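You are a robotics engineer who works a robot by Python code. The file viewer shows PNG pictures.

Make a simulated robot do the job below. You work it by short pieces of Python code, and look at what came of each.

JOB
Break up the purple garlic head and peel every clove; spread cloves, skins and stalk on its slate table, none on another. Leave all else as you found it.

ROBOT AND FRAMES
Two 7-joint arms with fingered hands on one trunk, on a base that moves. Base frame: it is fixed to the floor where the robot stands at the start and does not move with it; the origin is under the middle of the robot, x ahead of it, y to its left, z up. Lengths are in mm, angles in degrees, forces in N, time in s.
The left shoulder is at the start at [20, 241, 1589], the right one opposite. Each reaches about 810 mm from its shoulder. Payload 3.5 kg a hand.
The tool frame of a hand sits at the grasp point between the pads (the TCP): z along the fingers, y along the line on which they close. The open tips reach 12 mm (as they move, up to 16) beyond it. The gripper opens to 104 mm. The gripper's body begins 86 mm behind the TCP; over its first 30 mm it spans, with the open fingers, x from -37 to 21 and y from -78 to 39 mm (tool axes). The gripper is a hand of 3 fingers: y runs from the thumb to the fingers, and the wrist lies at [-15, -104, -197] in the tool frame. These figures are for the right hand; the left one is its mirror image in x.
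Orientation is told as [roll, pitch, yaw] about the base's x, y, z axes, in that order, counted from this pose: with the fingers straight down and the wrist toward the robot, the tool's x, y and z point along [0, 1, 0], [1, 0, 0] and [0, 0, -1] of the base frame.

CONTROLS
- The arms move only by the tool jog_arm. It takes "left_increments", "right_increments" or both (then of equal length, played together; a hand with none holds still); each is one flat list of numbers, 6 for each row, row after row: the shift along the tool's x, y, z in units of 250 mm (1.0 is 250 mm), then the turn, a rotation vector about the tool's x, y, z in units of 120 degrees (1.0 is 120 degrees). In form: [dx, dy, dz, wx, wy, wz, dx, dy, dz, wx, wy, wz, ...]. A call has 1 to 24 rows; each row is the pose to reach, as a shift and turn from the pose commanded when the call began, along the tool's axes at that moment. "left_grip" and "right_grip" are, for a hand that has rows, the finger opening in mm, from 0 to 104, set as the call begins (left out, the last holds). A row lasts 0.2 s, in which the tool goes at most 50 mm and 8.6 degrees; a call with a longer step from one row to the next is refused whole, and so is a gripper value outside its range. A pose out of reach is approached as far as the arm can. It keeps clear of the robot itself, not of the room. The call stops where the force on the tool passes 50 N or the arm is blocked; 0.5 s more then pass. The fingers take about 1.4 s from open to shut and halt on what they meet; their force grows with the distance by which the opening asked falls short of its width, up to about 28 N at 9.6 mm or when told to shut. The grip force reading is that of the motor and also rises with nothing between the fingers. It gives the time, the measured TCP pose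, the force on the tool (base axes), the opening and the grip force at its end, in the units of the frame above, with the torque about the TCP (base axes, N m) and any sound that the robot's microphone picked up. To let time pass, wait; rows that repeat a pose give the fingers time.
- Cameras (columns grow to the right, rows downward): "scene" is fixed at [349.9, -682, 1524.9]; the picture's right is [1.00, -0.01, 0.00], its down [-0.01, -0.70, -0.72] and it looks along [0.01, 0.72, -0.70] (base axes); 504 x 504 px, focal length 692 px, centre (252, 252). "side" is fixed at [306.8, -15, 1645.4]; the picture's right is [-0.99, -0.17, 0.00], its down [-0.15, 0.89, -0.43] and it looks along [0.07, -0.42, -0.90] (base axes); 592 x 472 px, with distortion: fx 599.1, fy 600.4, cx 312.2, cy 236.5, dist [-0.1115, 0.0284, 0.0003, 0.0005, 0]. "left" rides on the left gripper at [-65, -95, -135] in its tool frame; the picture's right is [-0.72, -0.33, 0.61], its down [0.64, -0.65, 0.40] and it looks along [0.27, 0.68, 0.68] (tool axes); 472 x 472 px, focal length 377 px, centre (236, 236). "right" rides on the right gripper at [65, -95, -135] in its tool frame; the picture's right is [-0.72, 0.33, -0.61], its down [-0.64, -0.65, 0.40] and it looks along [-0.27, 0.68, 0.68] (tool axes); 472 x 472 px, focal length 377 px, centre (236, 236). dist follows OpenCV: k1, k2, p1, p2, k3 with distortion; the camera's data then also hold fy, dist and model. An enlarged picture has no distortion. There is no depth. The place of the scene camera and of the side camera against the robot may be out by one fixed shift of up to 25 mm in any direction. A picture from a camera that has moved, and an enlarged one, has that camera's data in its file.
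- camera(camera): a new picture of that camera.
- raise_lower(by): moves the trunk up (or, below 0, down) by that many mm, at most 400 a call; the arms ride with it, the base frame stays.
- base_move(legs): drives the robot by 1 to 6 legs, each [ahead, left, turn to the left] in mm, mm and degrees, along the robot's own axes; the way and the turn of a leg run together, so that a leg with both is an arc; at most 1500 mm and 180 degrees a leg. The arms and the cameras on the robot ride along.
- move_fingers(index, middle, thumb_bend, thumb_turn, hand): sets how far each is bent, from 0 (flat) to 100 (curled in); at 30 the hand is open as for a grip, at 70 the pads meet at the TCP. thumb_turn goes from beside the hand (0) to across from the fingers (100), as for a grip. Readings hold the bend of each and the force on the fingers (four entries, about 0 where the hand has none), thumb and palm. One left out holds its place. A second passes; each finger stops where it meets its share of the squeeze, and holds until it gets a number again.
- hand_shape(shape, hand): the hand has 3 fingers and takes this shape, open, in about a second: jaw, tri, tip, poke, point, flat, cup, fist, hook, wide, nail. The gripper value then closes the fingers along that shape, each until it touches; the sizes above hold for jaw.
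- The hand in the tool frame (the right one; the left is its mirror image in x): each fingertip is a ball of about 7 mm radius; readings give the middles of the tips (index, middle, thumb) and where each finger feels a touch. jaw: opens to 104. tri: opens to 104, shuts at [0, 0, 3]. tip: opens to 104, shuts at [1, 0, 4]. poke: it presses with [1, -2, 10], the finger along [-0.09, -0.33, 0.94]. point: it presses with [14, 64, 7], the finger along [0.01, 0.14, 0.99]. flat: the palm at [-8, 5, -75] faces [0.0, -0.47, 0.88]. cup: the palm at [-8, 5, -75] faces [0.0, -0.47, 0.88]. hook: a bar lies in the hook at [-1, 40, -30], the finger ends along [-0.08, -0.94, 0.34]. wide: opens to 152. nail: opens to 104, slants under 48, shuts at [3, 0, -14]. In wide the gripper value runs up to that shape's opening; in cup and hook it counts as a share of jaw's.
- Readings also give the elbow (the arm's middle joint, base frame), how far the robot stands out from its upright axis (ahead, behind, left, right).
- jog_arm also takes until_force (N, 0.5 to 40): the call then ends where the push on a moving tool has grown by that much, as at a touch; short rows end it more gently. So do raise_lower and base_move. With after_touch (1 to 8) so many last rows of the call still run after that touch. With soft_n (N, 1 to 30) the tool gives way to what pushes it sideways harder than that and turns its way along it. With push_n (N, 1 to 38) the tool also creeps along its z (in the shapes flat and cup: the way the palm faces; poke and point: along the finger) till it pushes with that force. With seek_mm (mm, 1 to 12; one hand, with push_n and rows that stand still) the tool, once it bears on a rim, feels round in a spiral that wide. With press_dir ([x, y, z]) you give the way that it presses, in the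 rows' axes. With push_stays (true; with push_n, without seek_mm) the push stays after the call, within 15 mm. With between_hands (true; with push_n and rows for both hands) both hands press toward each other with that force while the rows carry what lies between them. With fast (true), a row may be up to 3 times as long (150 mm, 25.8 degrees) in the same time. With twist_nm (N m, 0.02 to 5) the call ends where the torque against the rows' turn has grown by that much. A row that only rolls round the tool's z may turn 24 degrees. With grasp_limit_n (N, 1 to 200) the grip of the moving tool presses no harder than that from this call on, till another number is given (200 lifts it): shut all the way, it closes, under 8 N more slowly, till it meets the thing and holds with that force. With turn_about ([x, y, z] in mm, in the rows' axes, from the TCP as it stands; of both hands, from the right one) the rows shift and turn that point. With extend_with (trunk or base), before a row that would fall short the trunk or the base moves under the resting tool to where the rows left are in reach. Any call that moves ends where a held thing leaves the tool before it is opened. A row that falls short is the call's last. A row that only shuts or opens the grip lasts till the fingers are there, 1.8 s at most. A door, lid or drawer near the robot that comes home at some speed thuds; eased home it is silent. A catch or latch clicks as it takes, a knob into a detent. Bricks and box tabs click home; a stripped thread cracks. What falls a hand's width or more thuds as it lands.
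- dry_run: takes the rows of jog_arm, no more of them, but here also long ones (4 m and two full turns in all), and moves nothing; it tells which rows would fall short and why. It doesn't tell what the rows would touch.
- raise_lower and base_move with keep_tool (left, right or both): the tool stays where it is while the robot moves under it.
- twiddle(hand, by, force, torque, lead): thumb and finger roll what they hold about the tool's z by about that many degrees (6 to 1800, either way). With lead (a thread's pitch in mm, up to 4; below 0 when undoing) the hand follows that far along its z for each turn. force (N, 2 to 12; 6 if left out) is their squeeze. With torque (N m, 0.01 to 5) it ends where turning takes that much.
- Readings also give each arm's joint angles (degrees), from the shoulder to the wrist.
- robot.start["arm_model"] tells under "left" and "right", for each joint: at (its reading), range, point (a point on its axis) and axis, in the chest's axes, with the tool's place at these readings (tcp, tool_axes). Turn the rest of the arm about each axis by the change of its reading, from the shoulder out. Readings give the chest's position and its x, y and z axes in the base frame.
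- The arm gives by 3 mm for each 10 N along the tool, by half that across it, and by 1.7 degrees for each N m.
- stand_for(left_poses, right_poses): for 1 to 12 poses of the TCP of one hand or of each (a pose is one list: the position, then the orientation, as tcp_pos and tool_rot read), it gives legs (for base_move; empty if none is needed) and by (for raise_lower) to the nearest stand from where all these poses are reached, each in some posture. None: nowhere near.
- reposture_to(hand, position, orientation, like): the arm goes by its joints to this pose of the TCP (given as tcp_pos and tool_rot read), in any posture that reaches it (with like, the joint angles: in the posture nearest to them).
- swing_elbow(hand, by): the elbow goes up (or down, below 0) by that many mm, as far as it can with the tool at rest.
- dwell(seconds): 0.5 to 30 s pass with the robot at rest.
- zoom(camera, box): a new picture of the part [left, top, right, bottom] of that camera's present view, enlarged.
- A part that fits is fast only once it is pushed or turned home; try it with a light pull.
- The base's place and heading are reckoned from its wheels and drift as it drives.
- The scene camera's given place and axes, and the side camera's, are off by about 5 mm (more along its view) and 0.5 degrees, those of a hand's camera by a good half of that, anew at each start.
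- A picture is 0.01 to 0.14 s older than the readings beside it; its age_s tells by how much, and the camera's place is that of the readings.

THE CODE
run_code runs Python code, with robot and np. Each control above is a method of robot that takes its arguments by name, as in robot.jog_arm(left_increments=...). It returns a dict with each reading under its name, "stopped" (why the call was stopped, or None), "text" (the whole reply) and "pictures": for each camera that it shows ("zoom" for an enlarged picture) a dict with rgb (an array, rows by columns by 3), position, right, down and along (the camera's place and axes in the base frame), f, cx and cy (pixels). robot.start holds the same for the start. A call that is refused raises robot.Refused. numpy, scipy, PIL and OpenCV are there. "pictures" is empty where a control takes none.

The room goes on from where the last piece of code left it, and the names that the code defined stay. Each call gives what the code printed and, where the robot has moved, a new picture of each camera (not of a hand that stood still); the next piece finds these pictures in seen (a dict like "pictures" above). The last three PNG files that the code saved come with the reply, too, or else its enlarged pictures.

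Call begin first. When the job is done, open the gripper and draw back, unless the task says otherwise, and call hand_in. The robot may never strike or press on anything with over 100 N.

Request:
begin()

```text
The code runs in /workdir/runs/start0.
t: 0.0
left_tcp_pos: [281.4, -39.5, 1110.8]
left_tool_rot: [-0.1, 0.0, 0.0]
left_wrist_force: [0.0, -0.1, -0.2]
left_ft_torque: [0.0, -0.05, 0.0]
left_opening: 103.6
left_grip_force: 0.0
left_shape: jaw
left_bend: [30.0, 30.0, 30.0, 97.0]
left_finger forces: [0.1, 0.0, 0.1, 0.1, 0.1, 0.0]
left_fingertips: [[-5.8, 57.4, 3.2], [11.4, 59.1, 4.4], [0.7, -59.1, 1.8]]
left_joint angles: [6.0, 3.1, -65.9, 100.0, -27.0, -84.2, 65.7]
left_elbow: [61.9, 231.4, 1291.5]
right_tcp_pos: [282.9, -427.6, 1122.5]
right_tool_rot: [0.0, -0.1, 0.1]
right_wrist_force: [-0.6, -0.7, 0.0]
right_ft_torque: [0.02, -0.02, 0.03]
right_opening: 103.8
right_grip_force: 0.0
right_shape: jaw
right_bend: [30.0, 30.0, 30.0, 97.0]
right_finger forces: [0.0, 0.0, 0.1, 0.1, 0.0, 0.1]
right_fingertips: [[5.7, 57.7, 2.6], [-11.5, 59.7, 4.8], [-0.3, -59.0, 2.0]]
right_joint angles: [-38.3, 45.8, 11.7, 111.9, 36.7, -38.9, 12.4]
right_elbow: [-86.0, -460.4, 1409.5]
trunk travel left (down, up): [-683.0, 71.0]
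robot x, y, heading: [2.8, 1.3, 0.2]
stands out: [359.0, 240.0, 305.0, 530.0]
chest position: [1.2, 1.0, 1589.3]
chest axes: [[1.0, 0.0, -0.0012], [0.0, 1.0, 0.0], [0.0012, 0.0, 1.0]]
at 0 s; pictures: scene, right, left, side
```

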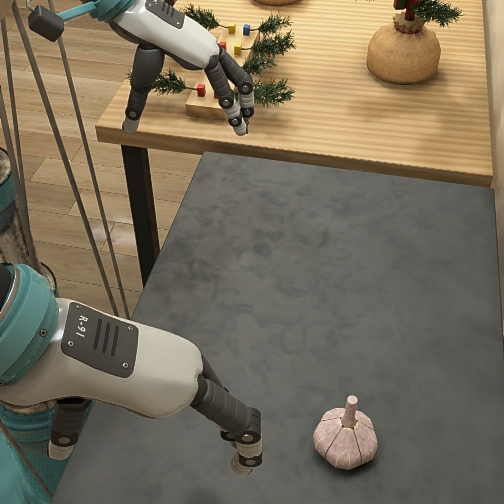

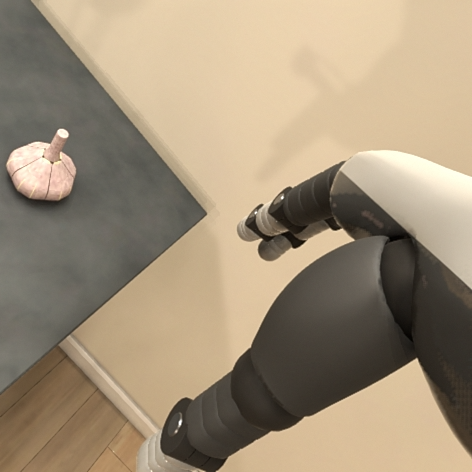

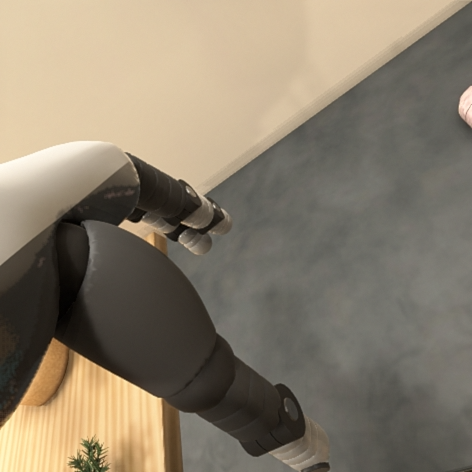

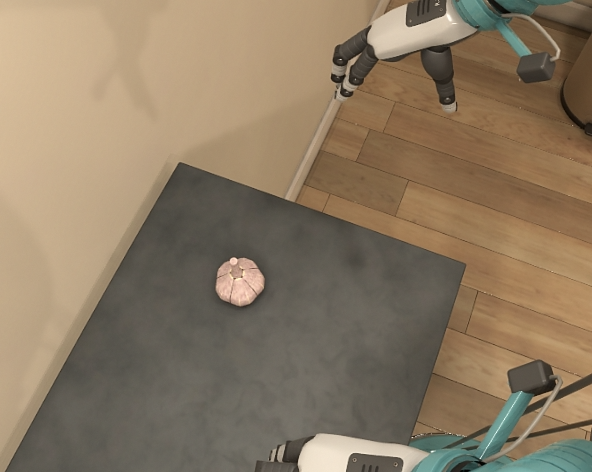

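```python
print(robot.start.keys())
for k,v in robot.start['pictures'].items():
    print(k,{a:b for a,b in v.items() if a!='rgb'})
print(robot.start['arm_model'])
z1=robot.zoom(camera='scene',box=[296,385,396,485])
z2=robot.zoom(camera='side',box=[195,235,285,325])
z3=robot.zoom(camera='right',box=[0,115,95,210])
for z in (z1,z2,z3):
    print({a:b for a,b in z['pictures']['zoom'].items() if a!='rgb'}, z['pictures']['zoom']['rgb'].shape)
```

```text
dict_keys(['stopped', 'text', 't', 'left_tcp_pos', 'left_tool_rot', 'left_wrist_force', 'left_ft_torque', 'left_opening', 'left_grip_force', 'left_shape', 'left_bend', 'left_finger forces', 'left_fingertips', 'left_joint angles', 'left_elbow', 'right_tcp_pos', 'right_tool_rot', 'right_wrist_force', 'right_ft_torque', 'right_opening', 'right_grip_force', 'right_shape', 'right_bend', 'right_finger forces', 'right_fingertips', 'right_joint angles', 'right_elbow', 'trunk travel left (down, up)', 'robot x, y, heading', 'stands out', 'chest position', 'chest axes', 'pictures', 'arm_model'])
scene {'position': array([ 349.9, -682. , 1524.9]), 'right': array([ 1.    , -0.0083,  0.    ]), 'down': array([-0.0057, -0.6962, -0.7179]), 'along': array([ 0.0059,  0.7178, -0.6962]), 'f': 692.4, 'cx': 252.0, 'cy': 252.0, 'age_s': 0.063}
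right {'position': array([ 188.3, -365.5, 1257.7]), 'right': array([ 0.3264, -0.7181,  0.6146]), 'down': array([-0.6525, -0.6416, -0.4032]), 'along': array([ 0.6839, -0.2694, -0.678 ]), 'f': 376.9, 'cx': 236.0, 'cy': 236.0, 'age_s': 0.09}
left {'position': array([ 184.7, -105.2, 1244.5]), 'right': array([-0.3273, -0.7184, -0.6138]), 'down': array([-0.6534,  0.6413, -0.4021]), 'along': array([ 0.6826,  0.2695, -0.6793]), 'f': 376.9, 'cx': 236.0, 'cy': 236.0, 'age_s': 0.068}
side {'position': array([ 306.8,  -15. , 1645.4]), 'right': array([-0.9854, -0.1704,  0.    ]), 'down': array([-0.1537,  0.8891, -0.4311]), 'along': array([ 0.0734, -0.4248, -0.9023]), 'f': 599.1, 'cx': 312.2, 'cy': 236.5, 'fy': 600.4, 'dist': array([-0.1115,  0.0284,  0.0003,  0.0005,  0.    ]), 'model': 'radial', 'age_s': 0.065}
{'left': {'at': [6.0, 3.1, -65.87, 100.0, -27.01, -84.22, 65.68], 'range': [[-66.0, 170.0], [-23.0, 147.0], [-147.0, 147.0], [2.0, 144.0], [-164.0, 164.0], [-115.0, 115.0], [-172.0, 172.0]], 'point': [[20.0, 173.5, 0.0], [20.0, 240.5, 0.0], [29.4, 245.4, -89.9], [63.3, 230.7, -299.7], [102.8, 146.8, -313.0], [176.2, -24.8, -281.5], [209.3, -24.8, -325.4]], 'axis': [[0.0, -1.0, 0.0], [0.9945, 0.0, 0.1046], [-0.1045, -0.0541, 0.9931], [-0.9053, -0.4082, -0.1175], [-0.3873, 0.9068, -0.1662], [-0.7274, -0.4114, -0.5493], [-0.6026, -0.0001, 0.7981]], 'slides': [False, False, False, False, False, False, False], 'tcp': [280.8, -39.9, -478.7], 'tool_axes': [[0.0003, 1.0, 0.0004], [1.0, -0.0003, 0.0009], [0.0009, 0.0004, -1.0]]}, 'right': {'at': [-38.28, 45.82, 11.75, 111.91, 36.66, -38.85, 12.43], 'range': [[-66.0, 170.0], [-23.0, 147.0], [-147.0, 147.0], [2.0, 144.0], [-164.0, 164.0], [-115.0, 115.0], [-172.0, 172.0]], 'point': [[20.0, -173.5, 0.0], [20.0, -240.5, 0.0], [-19.1, -305.4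, -49.5], [-85.5, -460.9, -179.1], [-2.5, -469.4, -221.5], [178.9, -443.7, -269.2], [212.0, -443.7, -313.1]], 'axis': [[0.0, -1.0, 0.0], [-0.7849, 0.0, 0.6196], [-0.4318, -0.7172, -0.547], [0.2753, -0.6823, 0.6773], [0.958, 0.1359, -0.2524], [0.173, -0.9762, 0.1307], [0.6027, -0.0001, -0.798]], 'slides': [False, False, False, False, False, False, False], 'tcp': [283.5, -428.7, -466.4], 'tool_axes': [[-0.0012, 1.0, -0.001], [1.0, 0.0012, 0.001], [0.001, -0.001, -1.0]]}}
{'position': array([ 349.9, -682. , 1524.9]), 'right': array([ 1.    , -0.0083,  0.    ]), 'down': array([-0.0057, -0.6962, -0.7179]), 'along': array([ 0.0059,  0.7178, -0.6962]), 'f': 3489.5, 'cx': -221.8, 'cy': -670.3, 'age_s': 0.063} (504, 504, 3)
{'position': array([ 306.8,  -15. , 1645.4]), 'right': array([-0.9854, -0.1704,  0.    ]), 'down': array([-0.1537,  0.8891, -0.4311]), 'along': array([ 0.0734, -0.4248, -0.9023]), 'f': 3155.2, 'cx': 678.4, 'cy': 7.9, 'age_s': 0.065} (476, 592, 3)
{'position': array([ 188.3, -365.5, 1257.7]), 'right': array([ 0.3264, -0.7181,  0.6146]), 'down': array([-0.6525, -0.6416, -0.4032]), 'along': array([ 0.6839, -0.2694, -0.678 ]), 'f': 1872.7, 'cx': 1172.5, 'cy': 601.2, 'age_s': 0.09} (472, 472, 3)
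at 0 s; pictures: 002_zoom.png, 003_zoom.png, 004_zoom.png
```

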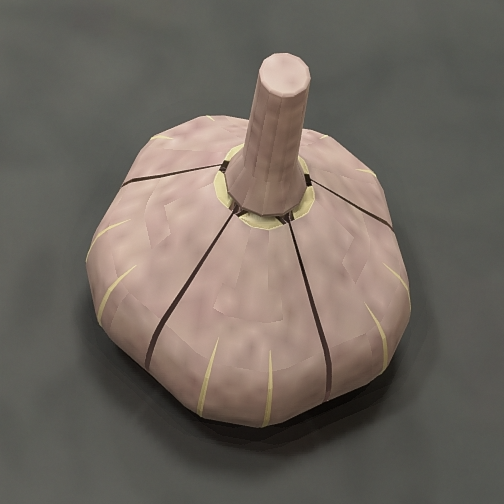

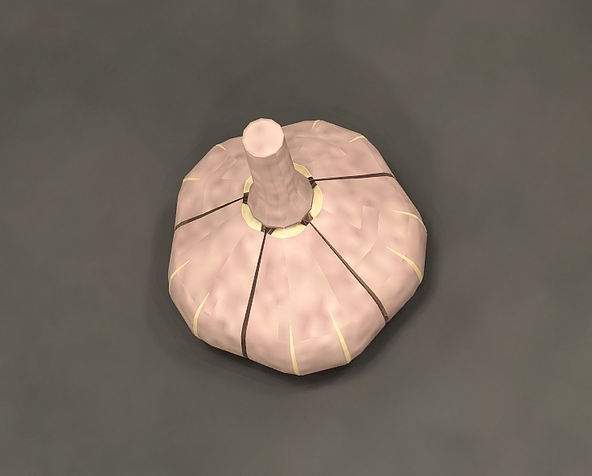

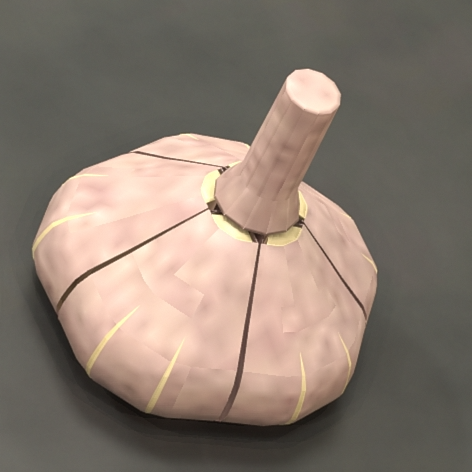

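```python
import numpy as np, cv2
from scipy.spatial.transform import Rotation as Rot
from PIL import Image, ImageDraw
np.set_printoptions(precision=1,suppress=True,linewidth=160)
def ray(p,uv):
    u,v=uv
    if 'dist' in p and p.get('dist') is not None:
        K=np.array([[p['f'],0,p['cx']],[0,p['fy'],p['cy']],[0,0,1]])
        x,y=cv2.undistortPoints(np.array([[[u,v]]],float),K,np.array(p['dist'],float))[0,0]
    else:
        x=(u-p['cx'])/p['f']; y=(v-p['cy'])/p['f']
    d=np.array(p['along'])+x*np.array(p['right'])+y*np.array(p['down'])
    return np.array(p['position'],float),d/np.linalg.norm(d)
def tri(*obs):
    A=np.zeros((3,3));b=np.zeros(3);rs=[]
    for p,uv in obs:
        o,d=ray(p,uv);M=np.eye(3)-np.outer(d,d);A+=M;b+=M@o;rs.append((o,M))
    X=np.linalg.solve(A,b)
    return X,np.array([np.linalg.norm(M@(X-o)) for o,M in rs])
def onz(p,uv,z):
    o,d=ray(p,uv);return o+d*(z-o[2])/d[2]
def proj(p,X):
    d=np.array(X,float)-p['position']
    x=d@p['right']/(d@p['along']);y=d@p['down']/(d@p['along'])
    if 'dist' in p and p.get('dist') is not None:
        k1,k2,p1,p2,k3=p['dist'];r2=x*x+y*y;s=1+k1*r2+k2*r2*r2+k3*r2**3
        x,y=x*s+2*p1*x*y+p2*(r2+2*x*x),y*s+p1*(r2+2*y*y)+2*p2*x*y
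        return np.array([p['f']*x+p['cx'],p['fy']*y+p['cy']])
    return np.array([p['f']*x+p['cx'],p['f']*y+p['cy']])
Z1,Z2,Z3=[z['pictures']['zoom'] for z in (z1,z2,z3)]
P0=robot.start['pictures']
print('stalk top',tri((Z1,(284,74)),(Z2,(263,137)),(Z3,(313,91))))
print(tri((Z1,(284,74)),(Z2,(263,137))),tri((Z1,(284,74)),(Z3,(313,91))),tri((Z2,(263,137)),(Z3,(313,91))))
print('table corner',tri((P0['side'],(180,162)),(P0['right'],(207,214))))
```

```text
stalk top (array([ 453.1, -287.9,  944.6]), array([4.9, 6.4, 9.3]))
(array([ 454.4, -293.6,  944.8]), array([2.3, 2.3])) (array([ 457.1, -279.6,  931.4]), array([5., 5.])) (array([ 449.7, -284.9,  953.6]), array([6.8, 6.8]))
table corner (array([ 593.2, -472. ,  855.8]), array([6.1, 6.1]))
at 0 s; pictures: none, as the robot has not moved
```

```python
R0=np.array([[0,1,0],[1,0,0],[0,0,-1.]]).T
def RM(rpy): return Rot.from_euler('xyz',rpy,degrees=True).as_matrix()@R0
def RPY(R): return Rot.from_matrix(R@R0.T).as_euler('xyz',degrees=True)
S={'last':robot.start}
def upd(r):
    if 'right_tcp_pos' in r: S['last']=r
    return r
def pose(h):
    r=S['last'];return np.array(r[h+'_tcp_pos'],float),RM(r[h+'_tool_rot'])
def show(r=None,hs=('left','right')):
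    r=r or S['last']
    if isinstance(hs,str): hs=(hs,)
    print('t',r.get('t'),'stopped',r.get('stopped'),{k:v for k,v in r.items() if 'sound' in k or 'hear' in k})
    for h in hs:
        print(' ',h,'p',r[h+'_tcp_pos'],'rot',r[h+'_tool_rot'],'F',r[h+'_wrist_force'],'T',r[h+'_ft_torque'],'open',r[h+'_opening'],'gf',r[h+'_grip_force'],'ff',r[h+'_finger forces'])
def rows_to(h,p,R,step=40,astep=7,n=None):
    p0,Rr=pose(h)
    d=Rr.T@(np.array(p,float)-p0); w=Rot.from_matrix(Rr.T@R).as_rotvec(degrees=True)
    if n is None: n=max(1,int(np.ceil(np.linalg.norm(d)/step)),int(np.ceil(np.linalg.norm(w)/astep)))
    return [list(np.r_[d*(i+1)/n/250,w*(i+1)/n/120]) for i in range(n)]
def flat(rows): return [float(x) for r in rows for x in r]
def go(h,p=None,R=None,grip=None,step=40,astep=7,hold=0,verbose=True,**kw):
    p0,Rr=pose(h)
    if p is None:p=p0
    if R is None:R=Rr
    R=np.array(R,float)
    if R.shape==(3,):R=RM(R)
    while True:
        rows=rows_to(h,p,R,step,astep)
        more=len(rows)+hold>24
        rows=rows[:min(24,len(rows)-1)] if more else rows+[rows[-1]]*hold
        a={h+'_increments':flat(rows)}
        if grip is not None:a[h+'_grip']=grip
        r=upd(robot.jog_arm(**a,**kw))
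        if not more or r['stopped']:break
    if verbose:show(r,h)
    return r
def dry(h,p,R):
    R=np.array(R,float)
    if R.shape==(3,):R=RM(R)
    rows=rows_to(h,p,R,n=6)
    print(robot.dry_run(**{h+'_increments':flat(rows)})['text'])
def cam(c): return robot.camera(camera=c)['pictures'][c]
def zoomat(c,X,half=40,p=None):
    p=p or cam(c)
    u,v=proj(p,X);H,W=p['rgb'].shape[:2]
    u=min(max(u,half),W-half);v=min(max(v,half),H-half)
    return robot.zoom(camera=c,box=[int(u-half),int(v-half),int(u+half),int(v+half)])['pictures']['zoom']
def save(name,*ps):
    ims=[p['rgb'] if isinstance(p,dict) else p for p in ps]
    H=max(i.shape[0] for i in ims)
    Image.fromarray(np.hstack([np.pad(i,((0,H-i.shape[0]),(0,0),(0,0))) for i in ims]).astype(np.uint8)).save(name)
G=np.array([453,-285,890.])
r=go('right',[330,-320,1040],[0,0,0])
print(r['text'])
A1=zoomat('right',G,60)
save('a.png',A1)
```

```text
t 1.3 stopped None {}
  right p [329.6, -319.6, 1040.8] rot [0.0, 0.0, 0.1] F [0.1, -0.3, -0.5] T [-0.03, 0.0, 0.0] open 103.8 gf 0.1 ff [0.0, 0.0, 0.0, 0.0, 0.1, 0.0]
t: 1.3
left_tcp_pos: [281.6, -39.2, 1110.8]
left_tool_rot: [-0.1, 0.0, 0.0]
left_wrist_force: [0.8, 0.1, 0.0]
left_ft_torque: [0.02, -0.02, 0.0]
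left_opening: 103.6
left_grip_force: 0.1
left_shape: jaw
left_bend: [30.0, 30.0, 30.0, 97.0]
left_finger forces: [0.0, 0.0, 0.0, 0.0, 0.1, 0.0]
left_fingertips: [[-5.8, 57.4, 3.2], [11.4, 59.1, 4.4], [0.7, -59.1, 1.8]]
left_joint angles: [6.0, 3.1, -65.9, 100.0, -27.0, -84.2, 65.7]
left_elbow: [61.9, 231.4, 1291.5]
right_tcp_pos: [329.6, -319.6, 1040.8]
right_tool_rot: [0.0, 0.0, 0.1]
right_wrist_force: [0.1, -0.3, -0.5]
right_ft_torque: [-0.03, 0.0, 0.0]
right_opening: 103.8
right_grip_force: 0.1
right_shape: jaw
right_bend: [30.0, 30.0, 30.0, 97.0]
right_finger forces: [0.0, 0.0, 0.0, 0.0, 0.1, 0.0]
right_fingertips: [[5.7, 57.7, 2.6], [-11.5, 59.7, 4.8], [-0.3, -59.0, 2.0]]
right_joint angles: [-18.3, 25.8, -5.8, 99.7, 14.1, -41.8, 14.1]
right_elbow: [-36.7, -370.7, 1320.1]
right joints allow a turn about the tool's z of: [40.0, -210.0]
trunk travel left (down, up): [-683.0, 71.0]
robot x, y, heading: [2.8, 1.3, 0.2]
stands out: [407.0, 240.0, 306.0, 434.0]
chest position: [1.5, 1.4, 1589.3]
chest axes: [[1.0, 0.0, -0.0013], [0.0, 1.0, -0.0002], [0.0013, 0.0002, 1.0]]
at 1 s; pictures: scene, right, side, a.png
```

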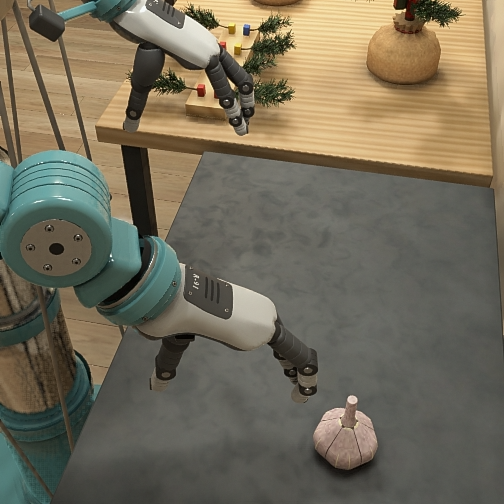

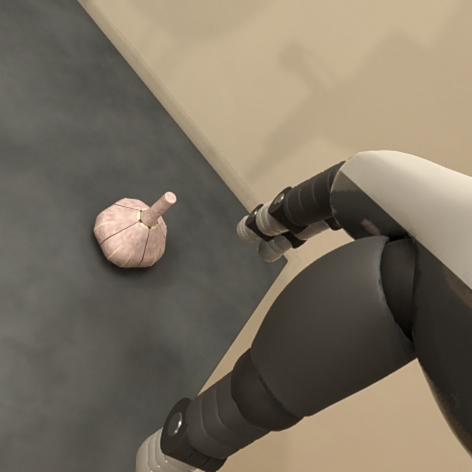

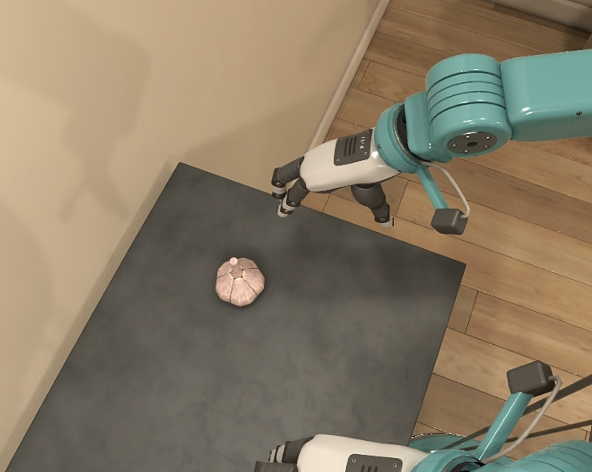

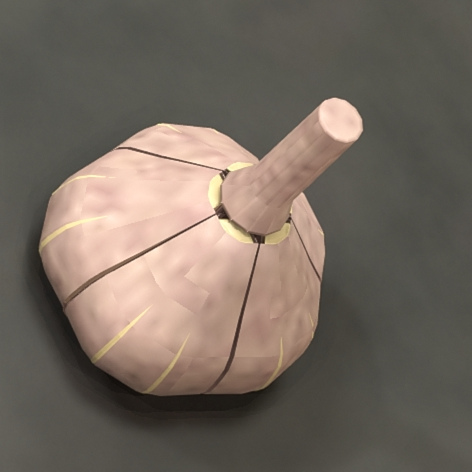

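```python
print(tri((A1,(341,120)),(Z3,(313,91))))
for uv in [(180,162),(466,264),(410,440),(15,455)]: print('side',uv,onz(P0['side'],uv,860))
for uv in [(205,153),(493,186),(55,495),(503,390)]: print('scene',uv,onz(P0['scene'],uv,860))
r=go('left',[370,-130,1040],[0,0,-40])
B1=zoomat('left',G,60)
save('a.png',B1)
```

```text
(array([ 444.4, -281. ,  952.6]), array([0.5, 0.5]))
side (180, 162) [ 595.4 -476.1  860. ]
side (466, 264) [ 146.3 -379.4  860. ]
side (410, 440) [ 200.1 -124.9  860. ]
side (15, 455) [693.8 -14.4 860. ]
scene (205, 153) [281.4 234.2 860. ]
scene (493, 186) [725.4 145.5 860. ]
scene (55, 495) [ 153.1 -348.3  860. ]
scene (503, 390) [ 640.9 -225.7  860. ]
t 3.0 stopped None {}
  left p [367.5, -130.9, 1039.1] rot [0.1, 0.2, -40.2] F [0.9, 0.1, -0.4] T [0.02, -0.01, -0.01] open 103.6 gf 0.2 ff [0.0, 0.0, 0.0, 0.0, 0.0, 0.1]
at 3 s; pictures: scene, left, side, a.png
```

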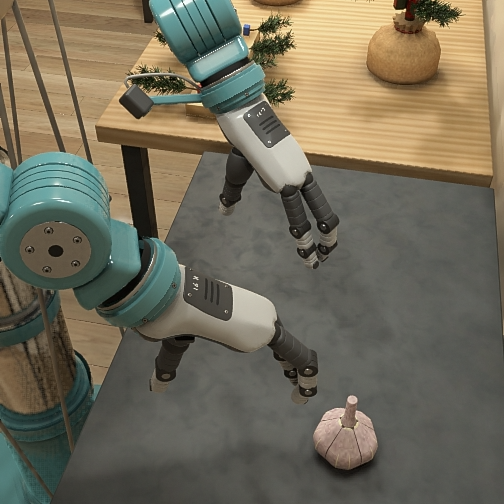

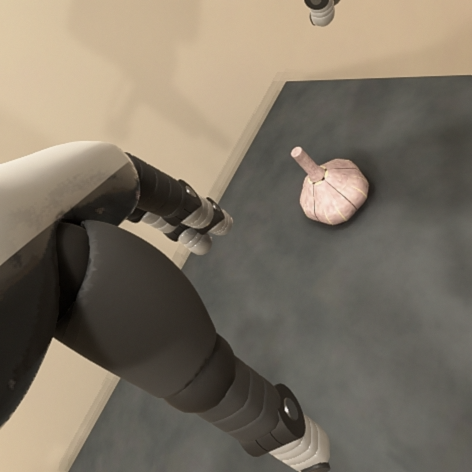

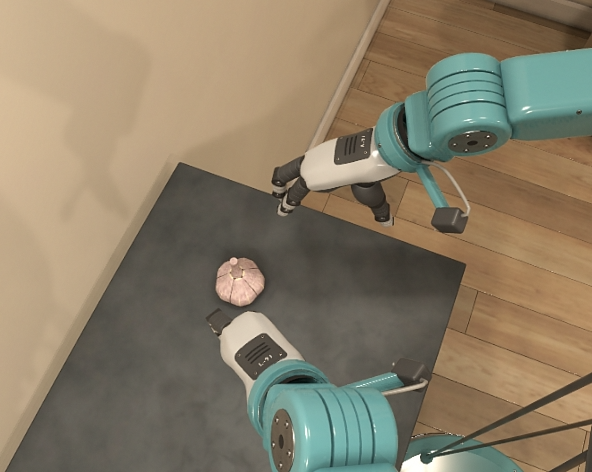

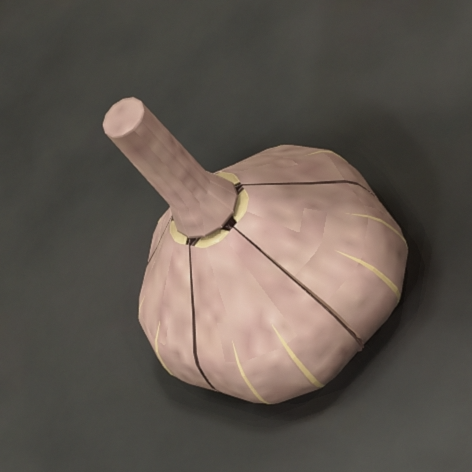

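```python
print(tri((A1,(341,120)),(Z3,(313,91)),(B1,(124,117))))
r=upd(robot.raise_lower(by=-80)); show(r)
print(r['text'])
```

```text
(array([ 447.3, -280.6,  950.2]), array([0.6, 1.2, 1.3]))
t 4.6 stopped None {}
  left p [368.9, -130.1, 959.1] rot [0.0, -0.1, -39.9] F [-0.8, 0.7, -0.4] T [0.02, 0.0, 0.0] open 103.6 gf 0.0 ff [0.0, 0.0, 0.0, 0.1, 0.0, 0.1]
  right p [330.6, -320.6, 960.9] rot [0.0, -0.1, 0.1] F [0.3, 0.4, -0.1] T [0.0, 0.0, 0.0] open 103.8 gf 0.1 ff [0.0, 0.0, 0.0, 0.0, 0.0, 0.1]
t: 4.6
left_tcp_pos: [368.9, -130.1, 959.1]
left_tool_rot: [0.0, -0.1, -39.9]
left_wrist_force: [-0.8, 0.7, -0.4]
left_ft_torque: [0.02, 0.0, 0.0]
left_opening: 103.6
left_grip_force: 0.0
left_shape: jaw
left_bend: [30.0, 30.0, 30.0, 97.0]
left_finger forces: [0.0, 0.0, 0.0, 0.1, 0.0, 0.1]
left_fingertips: [[-5.8, 57.4, 3.2], [11.4, 59.1, 4.4], [0.7, -59.1, 1.8]]
left_joint angles: [36.9, -5.4, -87.2, 58.0, 10.5, -41.2, 48.0]
left_elbow: [201.4, 182.9, 1274.4]
right_tcp_pos: [330.6, -320.6, 960.9]
right_tool_rot: [0.0, -0.1, 0.1]
right_wrist_force: [0.3, 0.4, -0.1]
right_ft_torque: [0.0, 0.0, 0.0]
right_opening: 103.8
right_grip_force: 0.1
right_shape: jaw
right_bend: [30.0, 30.0, 30.0, 97.0]
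right_finger forces: [0.0, 0.0, 0.0, 0.0, 0.0, 0.1]
right_fingertips: [[5.7, 57.7, 2.6], [-11.5, 59.7, 4.8], [-0.3, -59.0, 2.0]]
right_joint angles: [-18.4, 25.4, -5.3, 99.7, 14.2, -41.7, 13.5]
right_elbow: [-40.4, -368.4, 1243.4]
trunk travel left (down, up): [-603.0, 151.0]
robot x, y, heading: [2.8, 1.3, 0.2]
stands out: [440.0, 240.0, 298.0, 432.0]
chest position: [2.4, -0.4, 1509.8]
chest axes: [[1.0, 0.0, -0.005], [0.0, 1.0, -0.0001], [0.005, 0.0001, 1.0]]
at 5 s; pictures: scene, right, left, side
```

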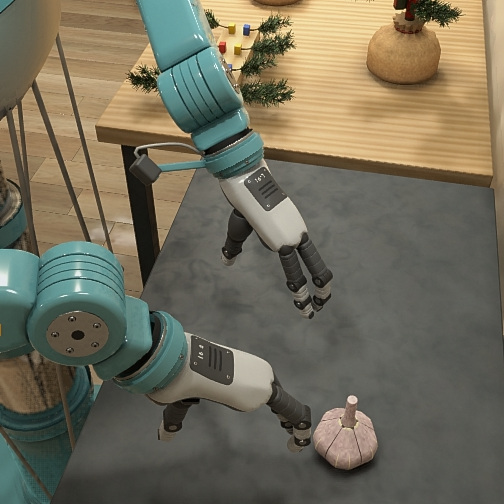

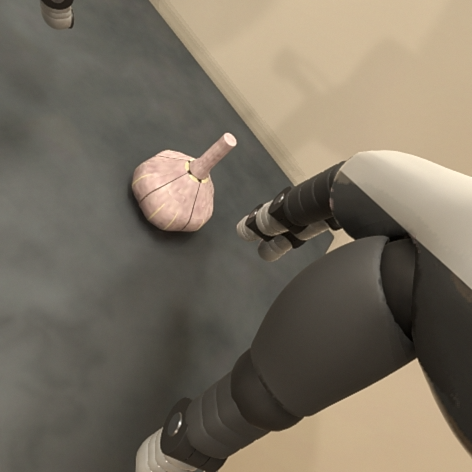

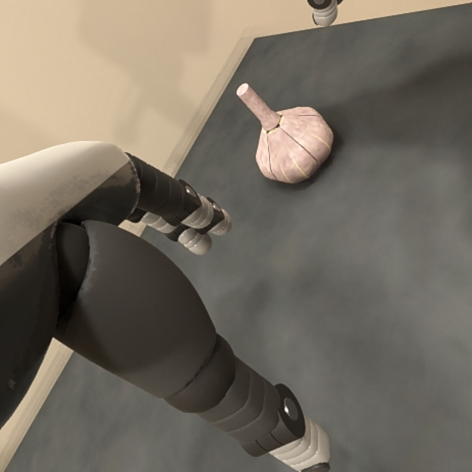

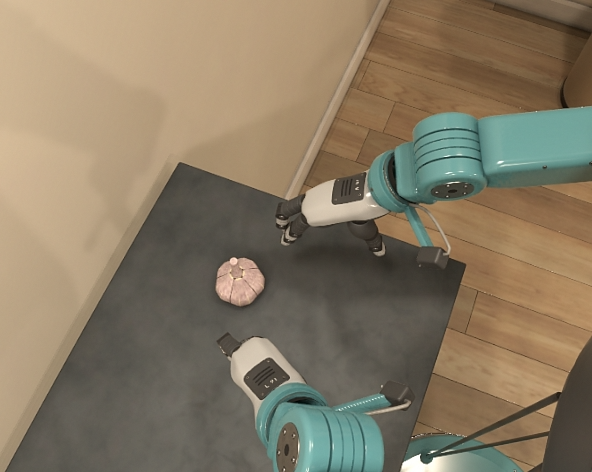

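```python
A2=zoomat('right',G+[0,0,10],70);B2=zoomat('left',G+[0,0,10],70)
save('a.png',A2,B2)
r=go('right',[330,-280,910],[0,0,0],grip=2,hold=3)
print(r['right_fingertips'])
r=go('right',[330,-280,850],[0,0,0],step=4,until_force=2)
print(r['text'])
r=upd(robot.dwell(seconds=0.5));show(r,'right')
r=go('right',[330,-280,930],[0,0,0])
```

```text
t 6.1 stopped None {}
  right p [329.3, -279.7, 909.3] rot [0.1, -0.1, 0.1] F [-0.4, 0.3, -0.5] T [0.03, -0.01, -0.02] open 62.6 gf 0.1 ff [0.1, 0.0, 0.0, 0.1, 0.0, 0.0]
[[6.0, 36.0, 4.1], [-10.6, 38.6, 4.1], [-0.5, -40.1, 3.7]]
t 8.8 stopped stopped in row 11 (right hand): the force on the tool changed by as much as was asked; the commanded pose now lies on the row's line, as far along as the tool got {}
  right p [329.7, -281.2, 871.9] rot [0.0, -0.1, 0.1] F [0.3, -0.4, 0.0] T [0.0, -0.03, -0.01] open 0.0 gf 21.5 ff [0.0, 0.1, 0.0, 0.0, 0.0, 0.0]
t: 8.8
left_tcp_pos: [369.0, -131.0, 958.1]
left_tool_rot: [0.0, -0.1, -39.9]
left_wrist_force: [-0.1, 0.7, 0.3]
left_ft_torque: [0.02, 0.03, 0.0]
left_opening: 103.6
left_grip_force: 0.1
left_shape: jaw
left_bend: [30.0, 30.0, 30.0, 97.0]
left_finger forces: [0.0, 0.0, 0.0, 0.0, 0.0, 0.1]
left_fingertips: [[-5.8, 57.4, 3.2], [11.4, 59.1, 4.4], [0.7, -59.1, 1.8]]
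left_joint angles: [36.8, -5.5, -87.2, 57.7, 10.5, -41.0, 48.0]
left_elbow: [200.5, 184.2, 1269.5]
right_tcp_pos: [329.7, -281.2, 871.9]
right_tool_rot: [0.0, -0.1, 0.1]
right_wrist_force: [0.3, -0.4, 0.0]
right_ft_torque: [0.0, -0.03, -0.01]
right_opening: 0.0
right_grip_force: 21.5
right_shape: jaw
right_bend: [71.0, 72.0, 72.0, 100.0]
right_finger forces: [0.0, 0.1, 0.0, 0.0, 0.0, 0.0]
right_fingertips: [[7.3, 2.5, 4.6], [-10.3, 0.3, 3.0], [-0.3, -2.5, 1.8]]
right_joint angles: [-11.7, 15.3, -9.6, 77.6, 5.7, -27.1, 12.7]
right_elbow: [-12.1, -312.3, 1217.8]
right joints allow a turn about the tool's z of: [20.0, -30.0]
trunk travel left (down, up): [-604.0, 150.0]
robot x, y, heading: [2.8, 1.3, 0.2]
stands out: [440.0, 240.0, 298.0, 375.0]
chest position: [2.5, -0.4, 1509.7]
chest axes: [[1.0, 0.0, -0.0051], [0.0, 1.0, 0.0], [0.0051, 0.0, 1.0]]
stopped in row 11 (right hand): the force on the tool changed by as much as was asked; the commanded pose now lies on the row's line, as far along as the tool got
t 9.3 stopped None {}
  right p [329.7, -281.1, 872.0] rot [0.0, -0.1, 0.1] F [0.6, 0.2, -0.3] T [-0.03, 0.0, 0.02] open 0.0 gf 27.9 ff [0.0, 0.1, 0.0, 0.1, 0.0, 0.1]
t 10.2 stopped None {}
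  right p [331.5, -280.6, 931.2] rot [0.0, 0.5, -0.5] F [0.1, -0.3, 0.0] T [-0.02, 0.04, 0.0] open 0.0 gf 28.0 ff [0.0, 0.1, 0.0, 0.0, 0.1, 0.0]
at 10 s; pictures: scene, right, side, a.png
```

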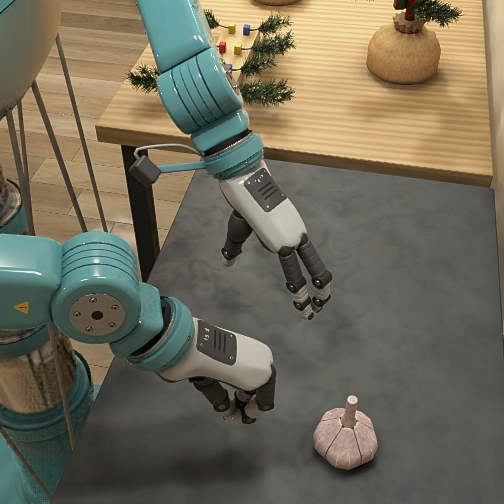

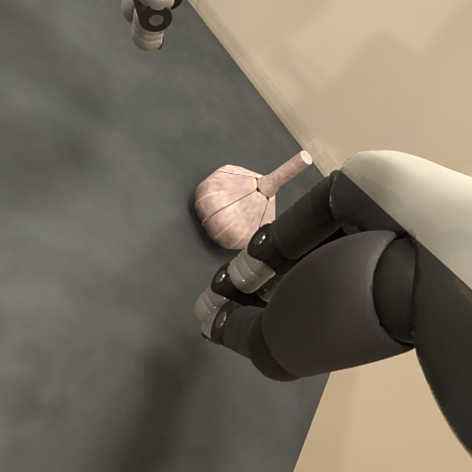

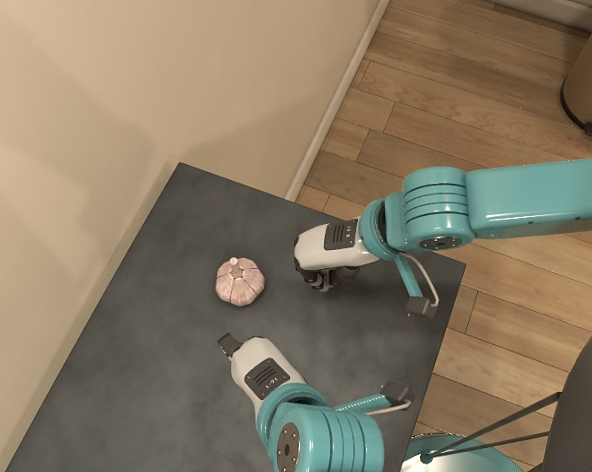

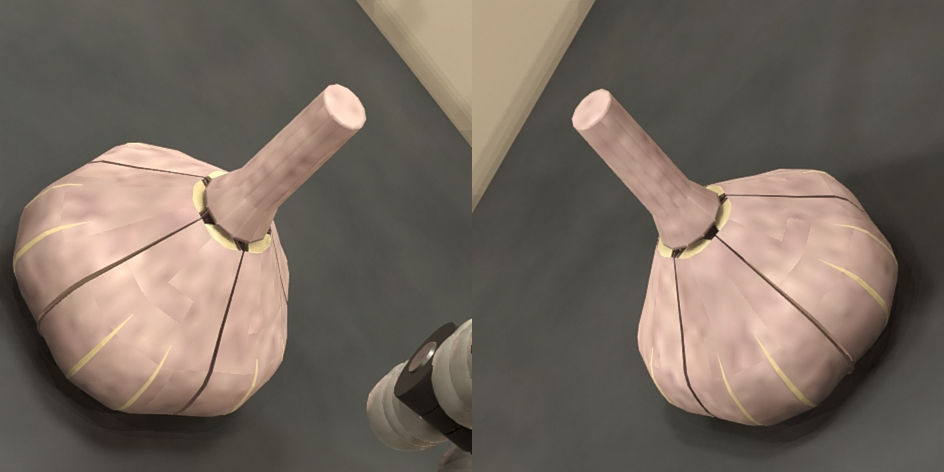

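```python
print('top',tri((A2,(345,106)),(B2,(591-472,108)),(A1,(341,120)),(B1,(124,117))))
r=go('right',[335,-300,930],[0,0,0],grip=104,hold=4)
A3=zoomat('right',[445,-281,905],40);B3=zoomat('left',[445,-281,905],40)
save('a.png',A3,B3)
A4=zoomat('right',[425,-281,880],40);B4=zoomat('left',[430,-260,880],40)
save('b.png',A4,B4)
```

```text
top (array([ 448. , -280.6,  950.6]), array([0.9, 0.9, 1. , 0.5]))
t 11.3 stopped None {}
  right p [335.2, -299.5, 930.2] rot [0.0, 0.0, -0.1] F [0.7, -0.4, 0.0] T [-0.02, -0.03, -0.01] open 96.1 gf 0.2 ff [0.0, 0.0, 0.0, 0.0, 0.1, 0.1]
at 12 s; pictures: scene, right, side, a.png, b.png
```

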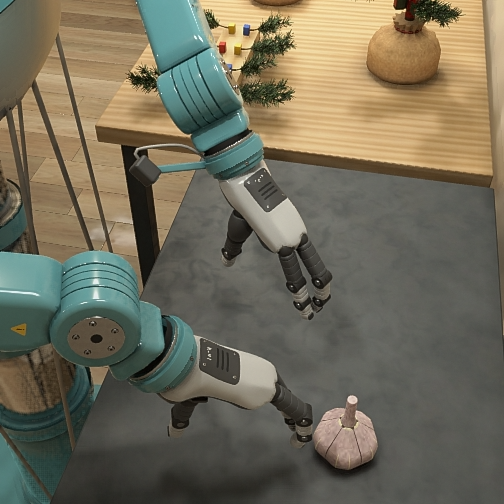

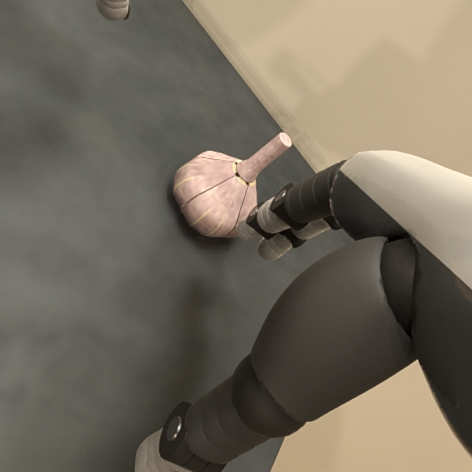

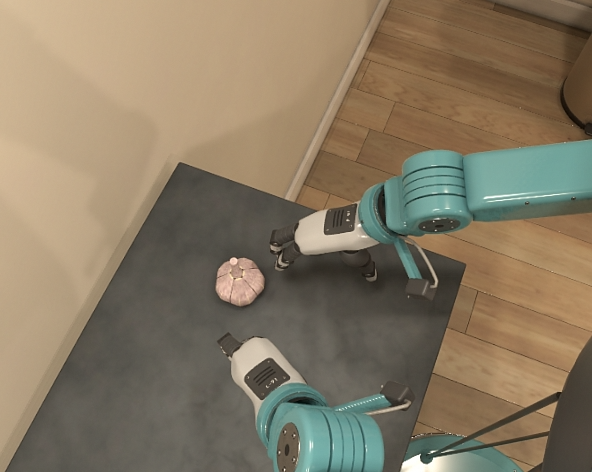

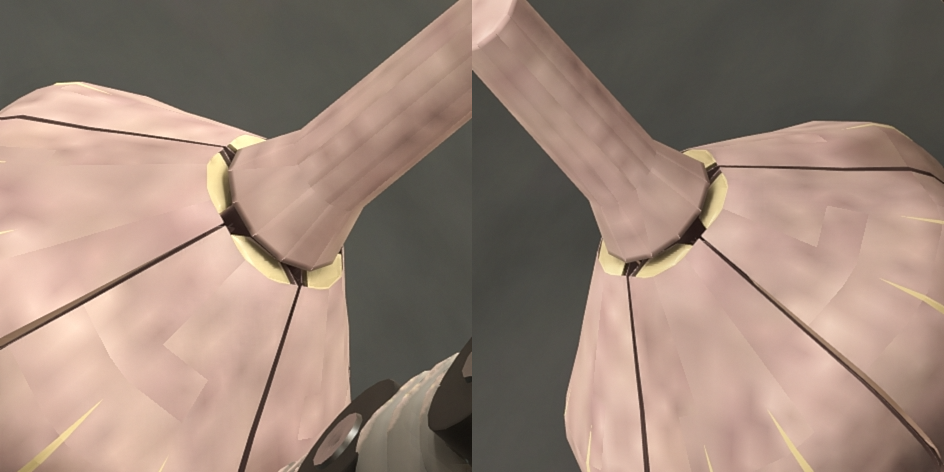

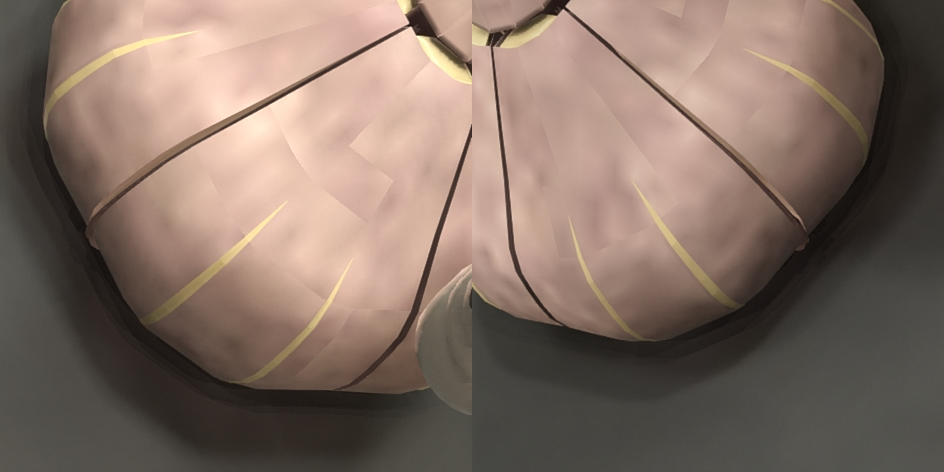

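```python
for z in (905,910,915):
  print(z,[onz(A3,uv,z) for uv in [(225,147),(226,224),(299,286)]],[onz(B3,uv,z) for uv in [(248,167),(228,238),(156,276)]])
for z in (875,880,885):
  print(z,[onz(A4,uv,z) for uv in [(90,225),(380,362)]],[onz(B4,uv,z) for uv in [(332,232),(60,295)]])
```

```text
905 [array([ 455.8, -273.5,  905. ]), array([ 445.2, -278.5,  905. ]), array([ 446.2, -290.1,  905. ])] [array([ 447.5, -292.6,  905. ]), array([ 446.3, -281. ,  905. ]), array([ 456.9, -276.2,  905. ])]
910 [array([ 449. , -272.3,  910. ]), array([ 438.8, -277.2,  910. ]), array([ 439.8, -288.4,  910. ])] [array([ 442.4, -288. ,  910. ]), array([ 441.2, -276.7,  910. ]), array([ 451.5, -272.1,  910. ])]
915 [array([ 442.3, -271.1,  915. ]), array([ 432.3, -275.9,  915. ]), array([ 433.3, -286.7,  915. ])] [array([ 437.3, -283.4,  915. ]), array([ 436.1, -272.4,  915. ]), array([ 446.2, -267.9,  915. ])]
875 [array([ 415.2, -266.3,  875. ]), array([ 430.1, -305.7,  875. ])] [array([ 419.4, -263.5,  875. ]), array([ 462.4, -255.1,  875. ])]
880 [array([ 410.6, -265.5,  880. ]), array([ 425. , -303.8,  880. ])] [array([ 415.6, -260.3,  880. ]), array([ 457.6, -252.1,  880. ])]
885 [array([ 406. , -264.7,  885. ]), array([ 420., -302.,  885.])] [array([ 411.8, -257. ,  885. ]), array([ 452.8, -249. ,  885. ])]
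at 12 s; pictures: none, as the robot has not moved
```

```python
r=go('right',[360,-290,985],[0,0,0],grip=50,hold=2)
r=go('right',[449,-279.5,985],[0,0,0],hold=1)
r=go('right',[449,-279.5,930],[0,0,0],step=15,hold=1)
print(r['right_fingertips'])
save('a.png',zoomat('right',[449,-281,925],90),zoomat('left',[449,-281,925],70))
```

```text
t 15.4 stopped None {}
  right p [359.2, -288.9, 985.0] rot [-0.1, 0.0, -0.1] F [-0.4, -0.1, 0.0] T [0.01, -0.03, 0.0] open 48.5 gf 0.0 ff [0.0, 0.0, 0.0, 0.0, 0.0, 0.0]
t 16.6 stopped None {}
  right p [448.6, -279.4, 984.7] rot [0.0, -0.1, 0.5] F [-0.4, 0.0, 0.3] T [-0.01, -0.01, 0.0] open 49.9 gf 0.1 ff [0.0, 0.0, 0.0, 0.0, 0.0, 0.0]
t 17.8 stopped None {}
  right p [448.4, -279.7, 930.6] rot [-0.1, 0.0, 0.1] F [-0.4, 0.3, -0.2] T [0.01, -0.01, -0.01] open 49.9 gf 0.1 ff [0.0, 0.0, 0.0, 0.1, 0.1, 0.0]
[[5.4, 31.3, 4.0], [-10.8, 32.2, 4.4], [-0.3, -32.2, 3.8]]
at 18 s; pictures: scene, right, side, a.png
```

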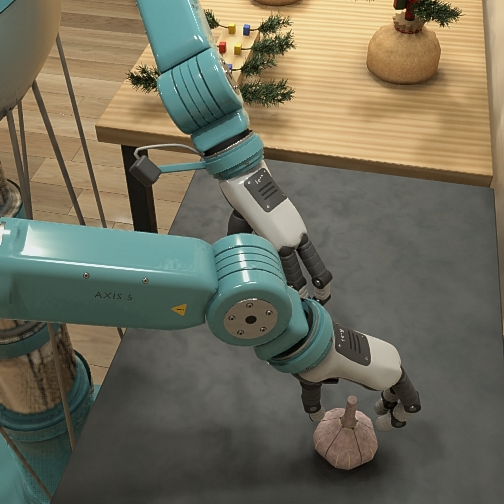

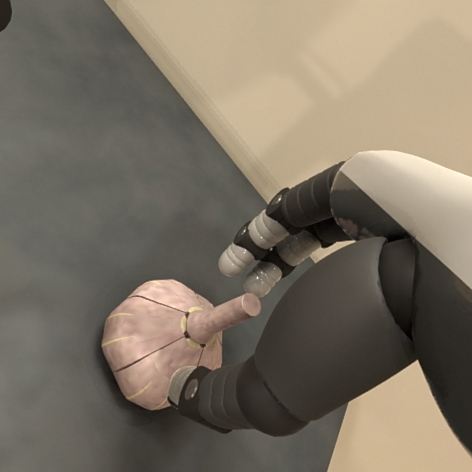

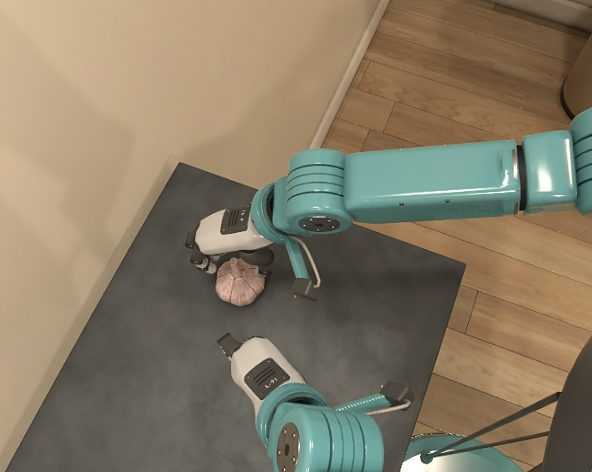

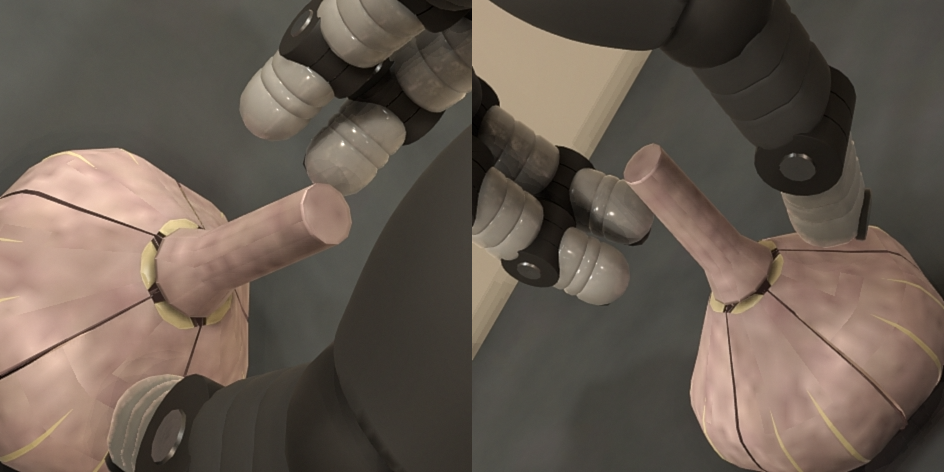

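```python
r=go('left',[370,30,980],[0,0,-40])
r=go('right',[449,-279.5,930],[0,0,0],grip=0,hold=4,grasp_limit_n=10)
print(r['right_fingertips'])
r=go('right',[449,-279.5,950],[0,0,0],step=5,hold=3)
print(r['right_fingertips'])
save('a.png',zoomat('right',[449,-281,925],90),zoomat('scene',[449,-281,925],50))
```

```text
t 19.3 stopped None {}
  left p [370.7, 29.7, 980.0] rot [0.0, 0.1, -40.2] F [0.3, -0.3, -0.4] T [0.0, 0.0, -0.04] open 103.6 gf 0.1 ff [0.0, 0.1, 0.0, 0.0, 0.1, 0.0]
t 20.8 stopped None {}
  right p [449.1, -278.2, 930.3] rot [-0.1, 0.0, 0.0] F [0.2, -0.3, 0.4] T [-0.01, -0.01, 0.0] open 13.3 gf 0.0 ff [0.0, 0.1, 0.1, 0.0, 0.1, 0.0]
[[6.3, 12.1, 4.1], [-10.1, 12.4, 4.3], [0.2, -15.5, 3.5]]
t 22.6 stopped None {}
  right p [449.9, -279.1, 950.1] rot [-0.1, 0.0, 0.0] F [0.2, -0.1, -1.1] T [0.0, -0.01, -0.01] open 1.2 gf 10.3 ff [6.7, 5.3, 0.1, 0.0, 7.8, 0.0]
[[6.0, 4.7, 3.7], [-11.1, 7.0, 3.0], [-1.4, -10.0, 3.2]]
at 23 s; pictures: scene, right, left, side, a.png
```

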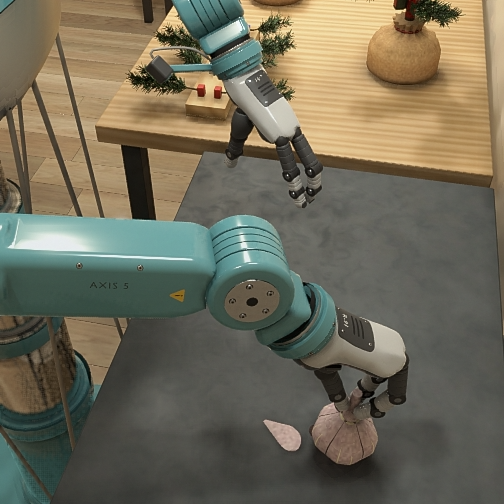

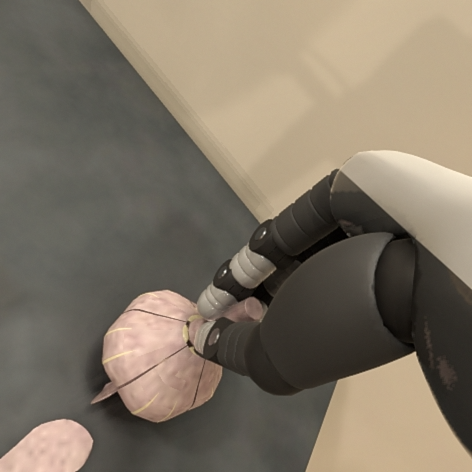

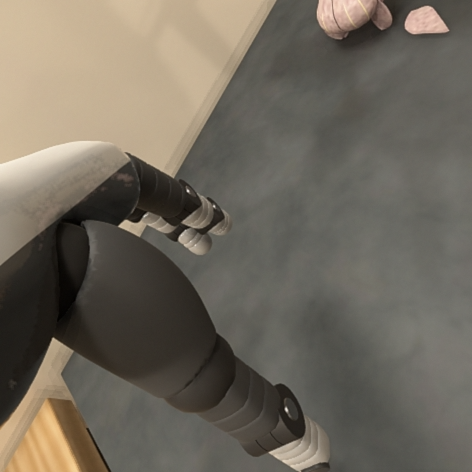

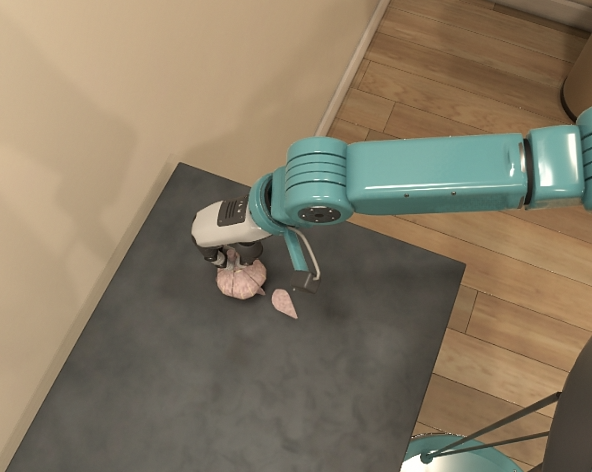

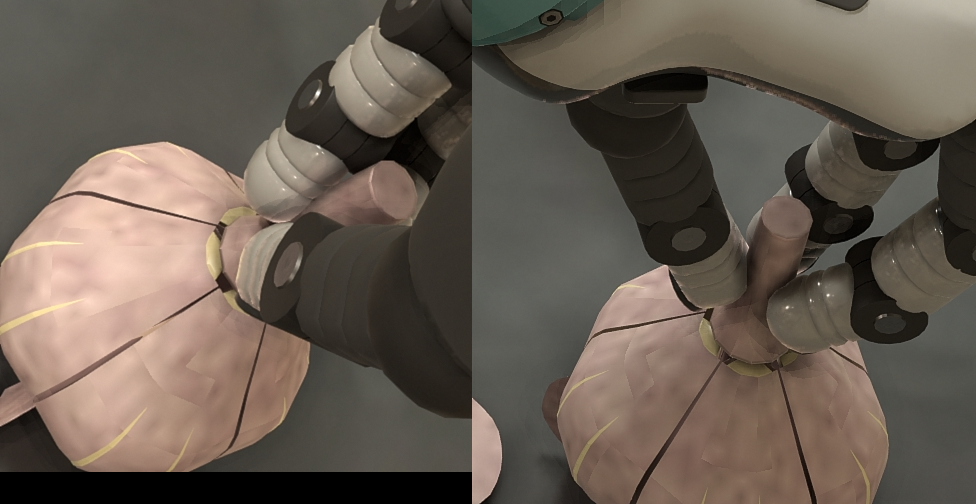

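```python
a=robot.zoom(camera='left',box=[305,0,465,100])['pictures']['zoom']
b=robot.zoom(camera='side',box=[210,240,310,330])['pictures']['zoom']
c=robot.zoom(camera='right',box=[0,340,140,472])['pictures']['zoom']
d=robot.zoom(camera='scene',box=[255,385,345,475])['pictures']['zoom']
save('a.png',a,b);save('b.png',c,d)
print(r['text'])
```

```text
t: 22.6
left_tcp_pos: [370.3, 30.0, 979.9]
left_tool_rot: [0.1, 0.0, -40.0]
left_wrist_force: [-0.1, -0.5, 0.0]
left_mean force: [-0.09, -0.17, -0.05]
left_ft_torque: [0.03, 0.0, -0.01]
left_opening: 103.6
left_grip_force: 0.1
left_shape: jaw
left_bend: [30.0, 30.0, 30.0, 97.0]
left_finger forces: [0.1, 0.0, 0.0, 0.0, 0.0, 0.0]
left_fingertips: [[-5.8, 57.4, 3.2], [11.4, 59.1, 4.4], [0.7, -59.1, 1.8]]
left_joint angles: [37.0, 25.6, -85.6, 89.4, 14.2, -42.1, 45.1]
left_elbow: [194.4, 344.2, 1285.9]
right_tcp_pos: [449.9, -279.1, 950.1]
right_tool_rot: [-0.1, 0.0, 0.0]
right_wrist_force: [0.2, -0.1, -1.1]
right_mean force: [-0.06, 0.1, -0.6]
right_ft_torque: [0.0, -0.01, -0.01]
right_opening: 1.2
right_grip_force: 10.3
right_shape: jaw
right_bend: [70.0, 70.0, 68.0, 100.0]
right_finger forces: [6.7, 5.3, 0.1, 0.0, 7.8, 0.0]
right_fingertips: [[6.0, 4.7, 3.7], [-11.1, 7.0, 3.0], [-1.4, -10.0, 3.2]]
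right_touch: [[1.7, 3.2, 4.1], [-6.9, 4.5, 4.3], [-1.2, -4.2, 3.4]]
right_joint angles: [5.6, 16.4, -11.5, 77.3, 11.0, -43.2, 10.4]
right_elbow: [77.1, -319.1, 1219.7]
right joints allow a turn about the tool's z of: [40.0, -80.0]
trunk travel left (down, up): [-604.0, 150.0]
robot x, y, heading: [2.8, 1.3, 0.2]
stands out: [498.0, 240.0, 409.0, 381.0]
chest position: [0.7, 0.6, 1510.3]
chest axes: [[1.0, 0.0, -0.0052], [0.0, 1.0, 0.0], [0.0052, 0.0, 1.0]]
at 23 s; pictures: a.png, b.png
```

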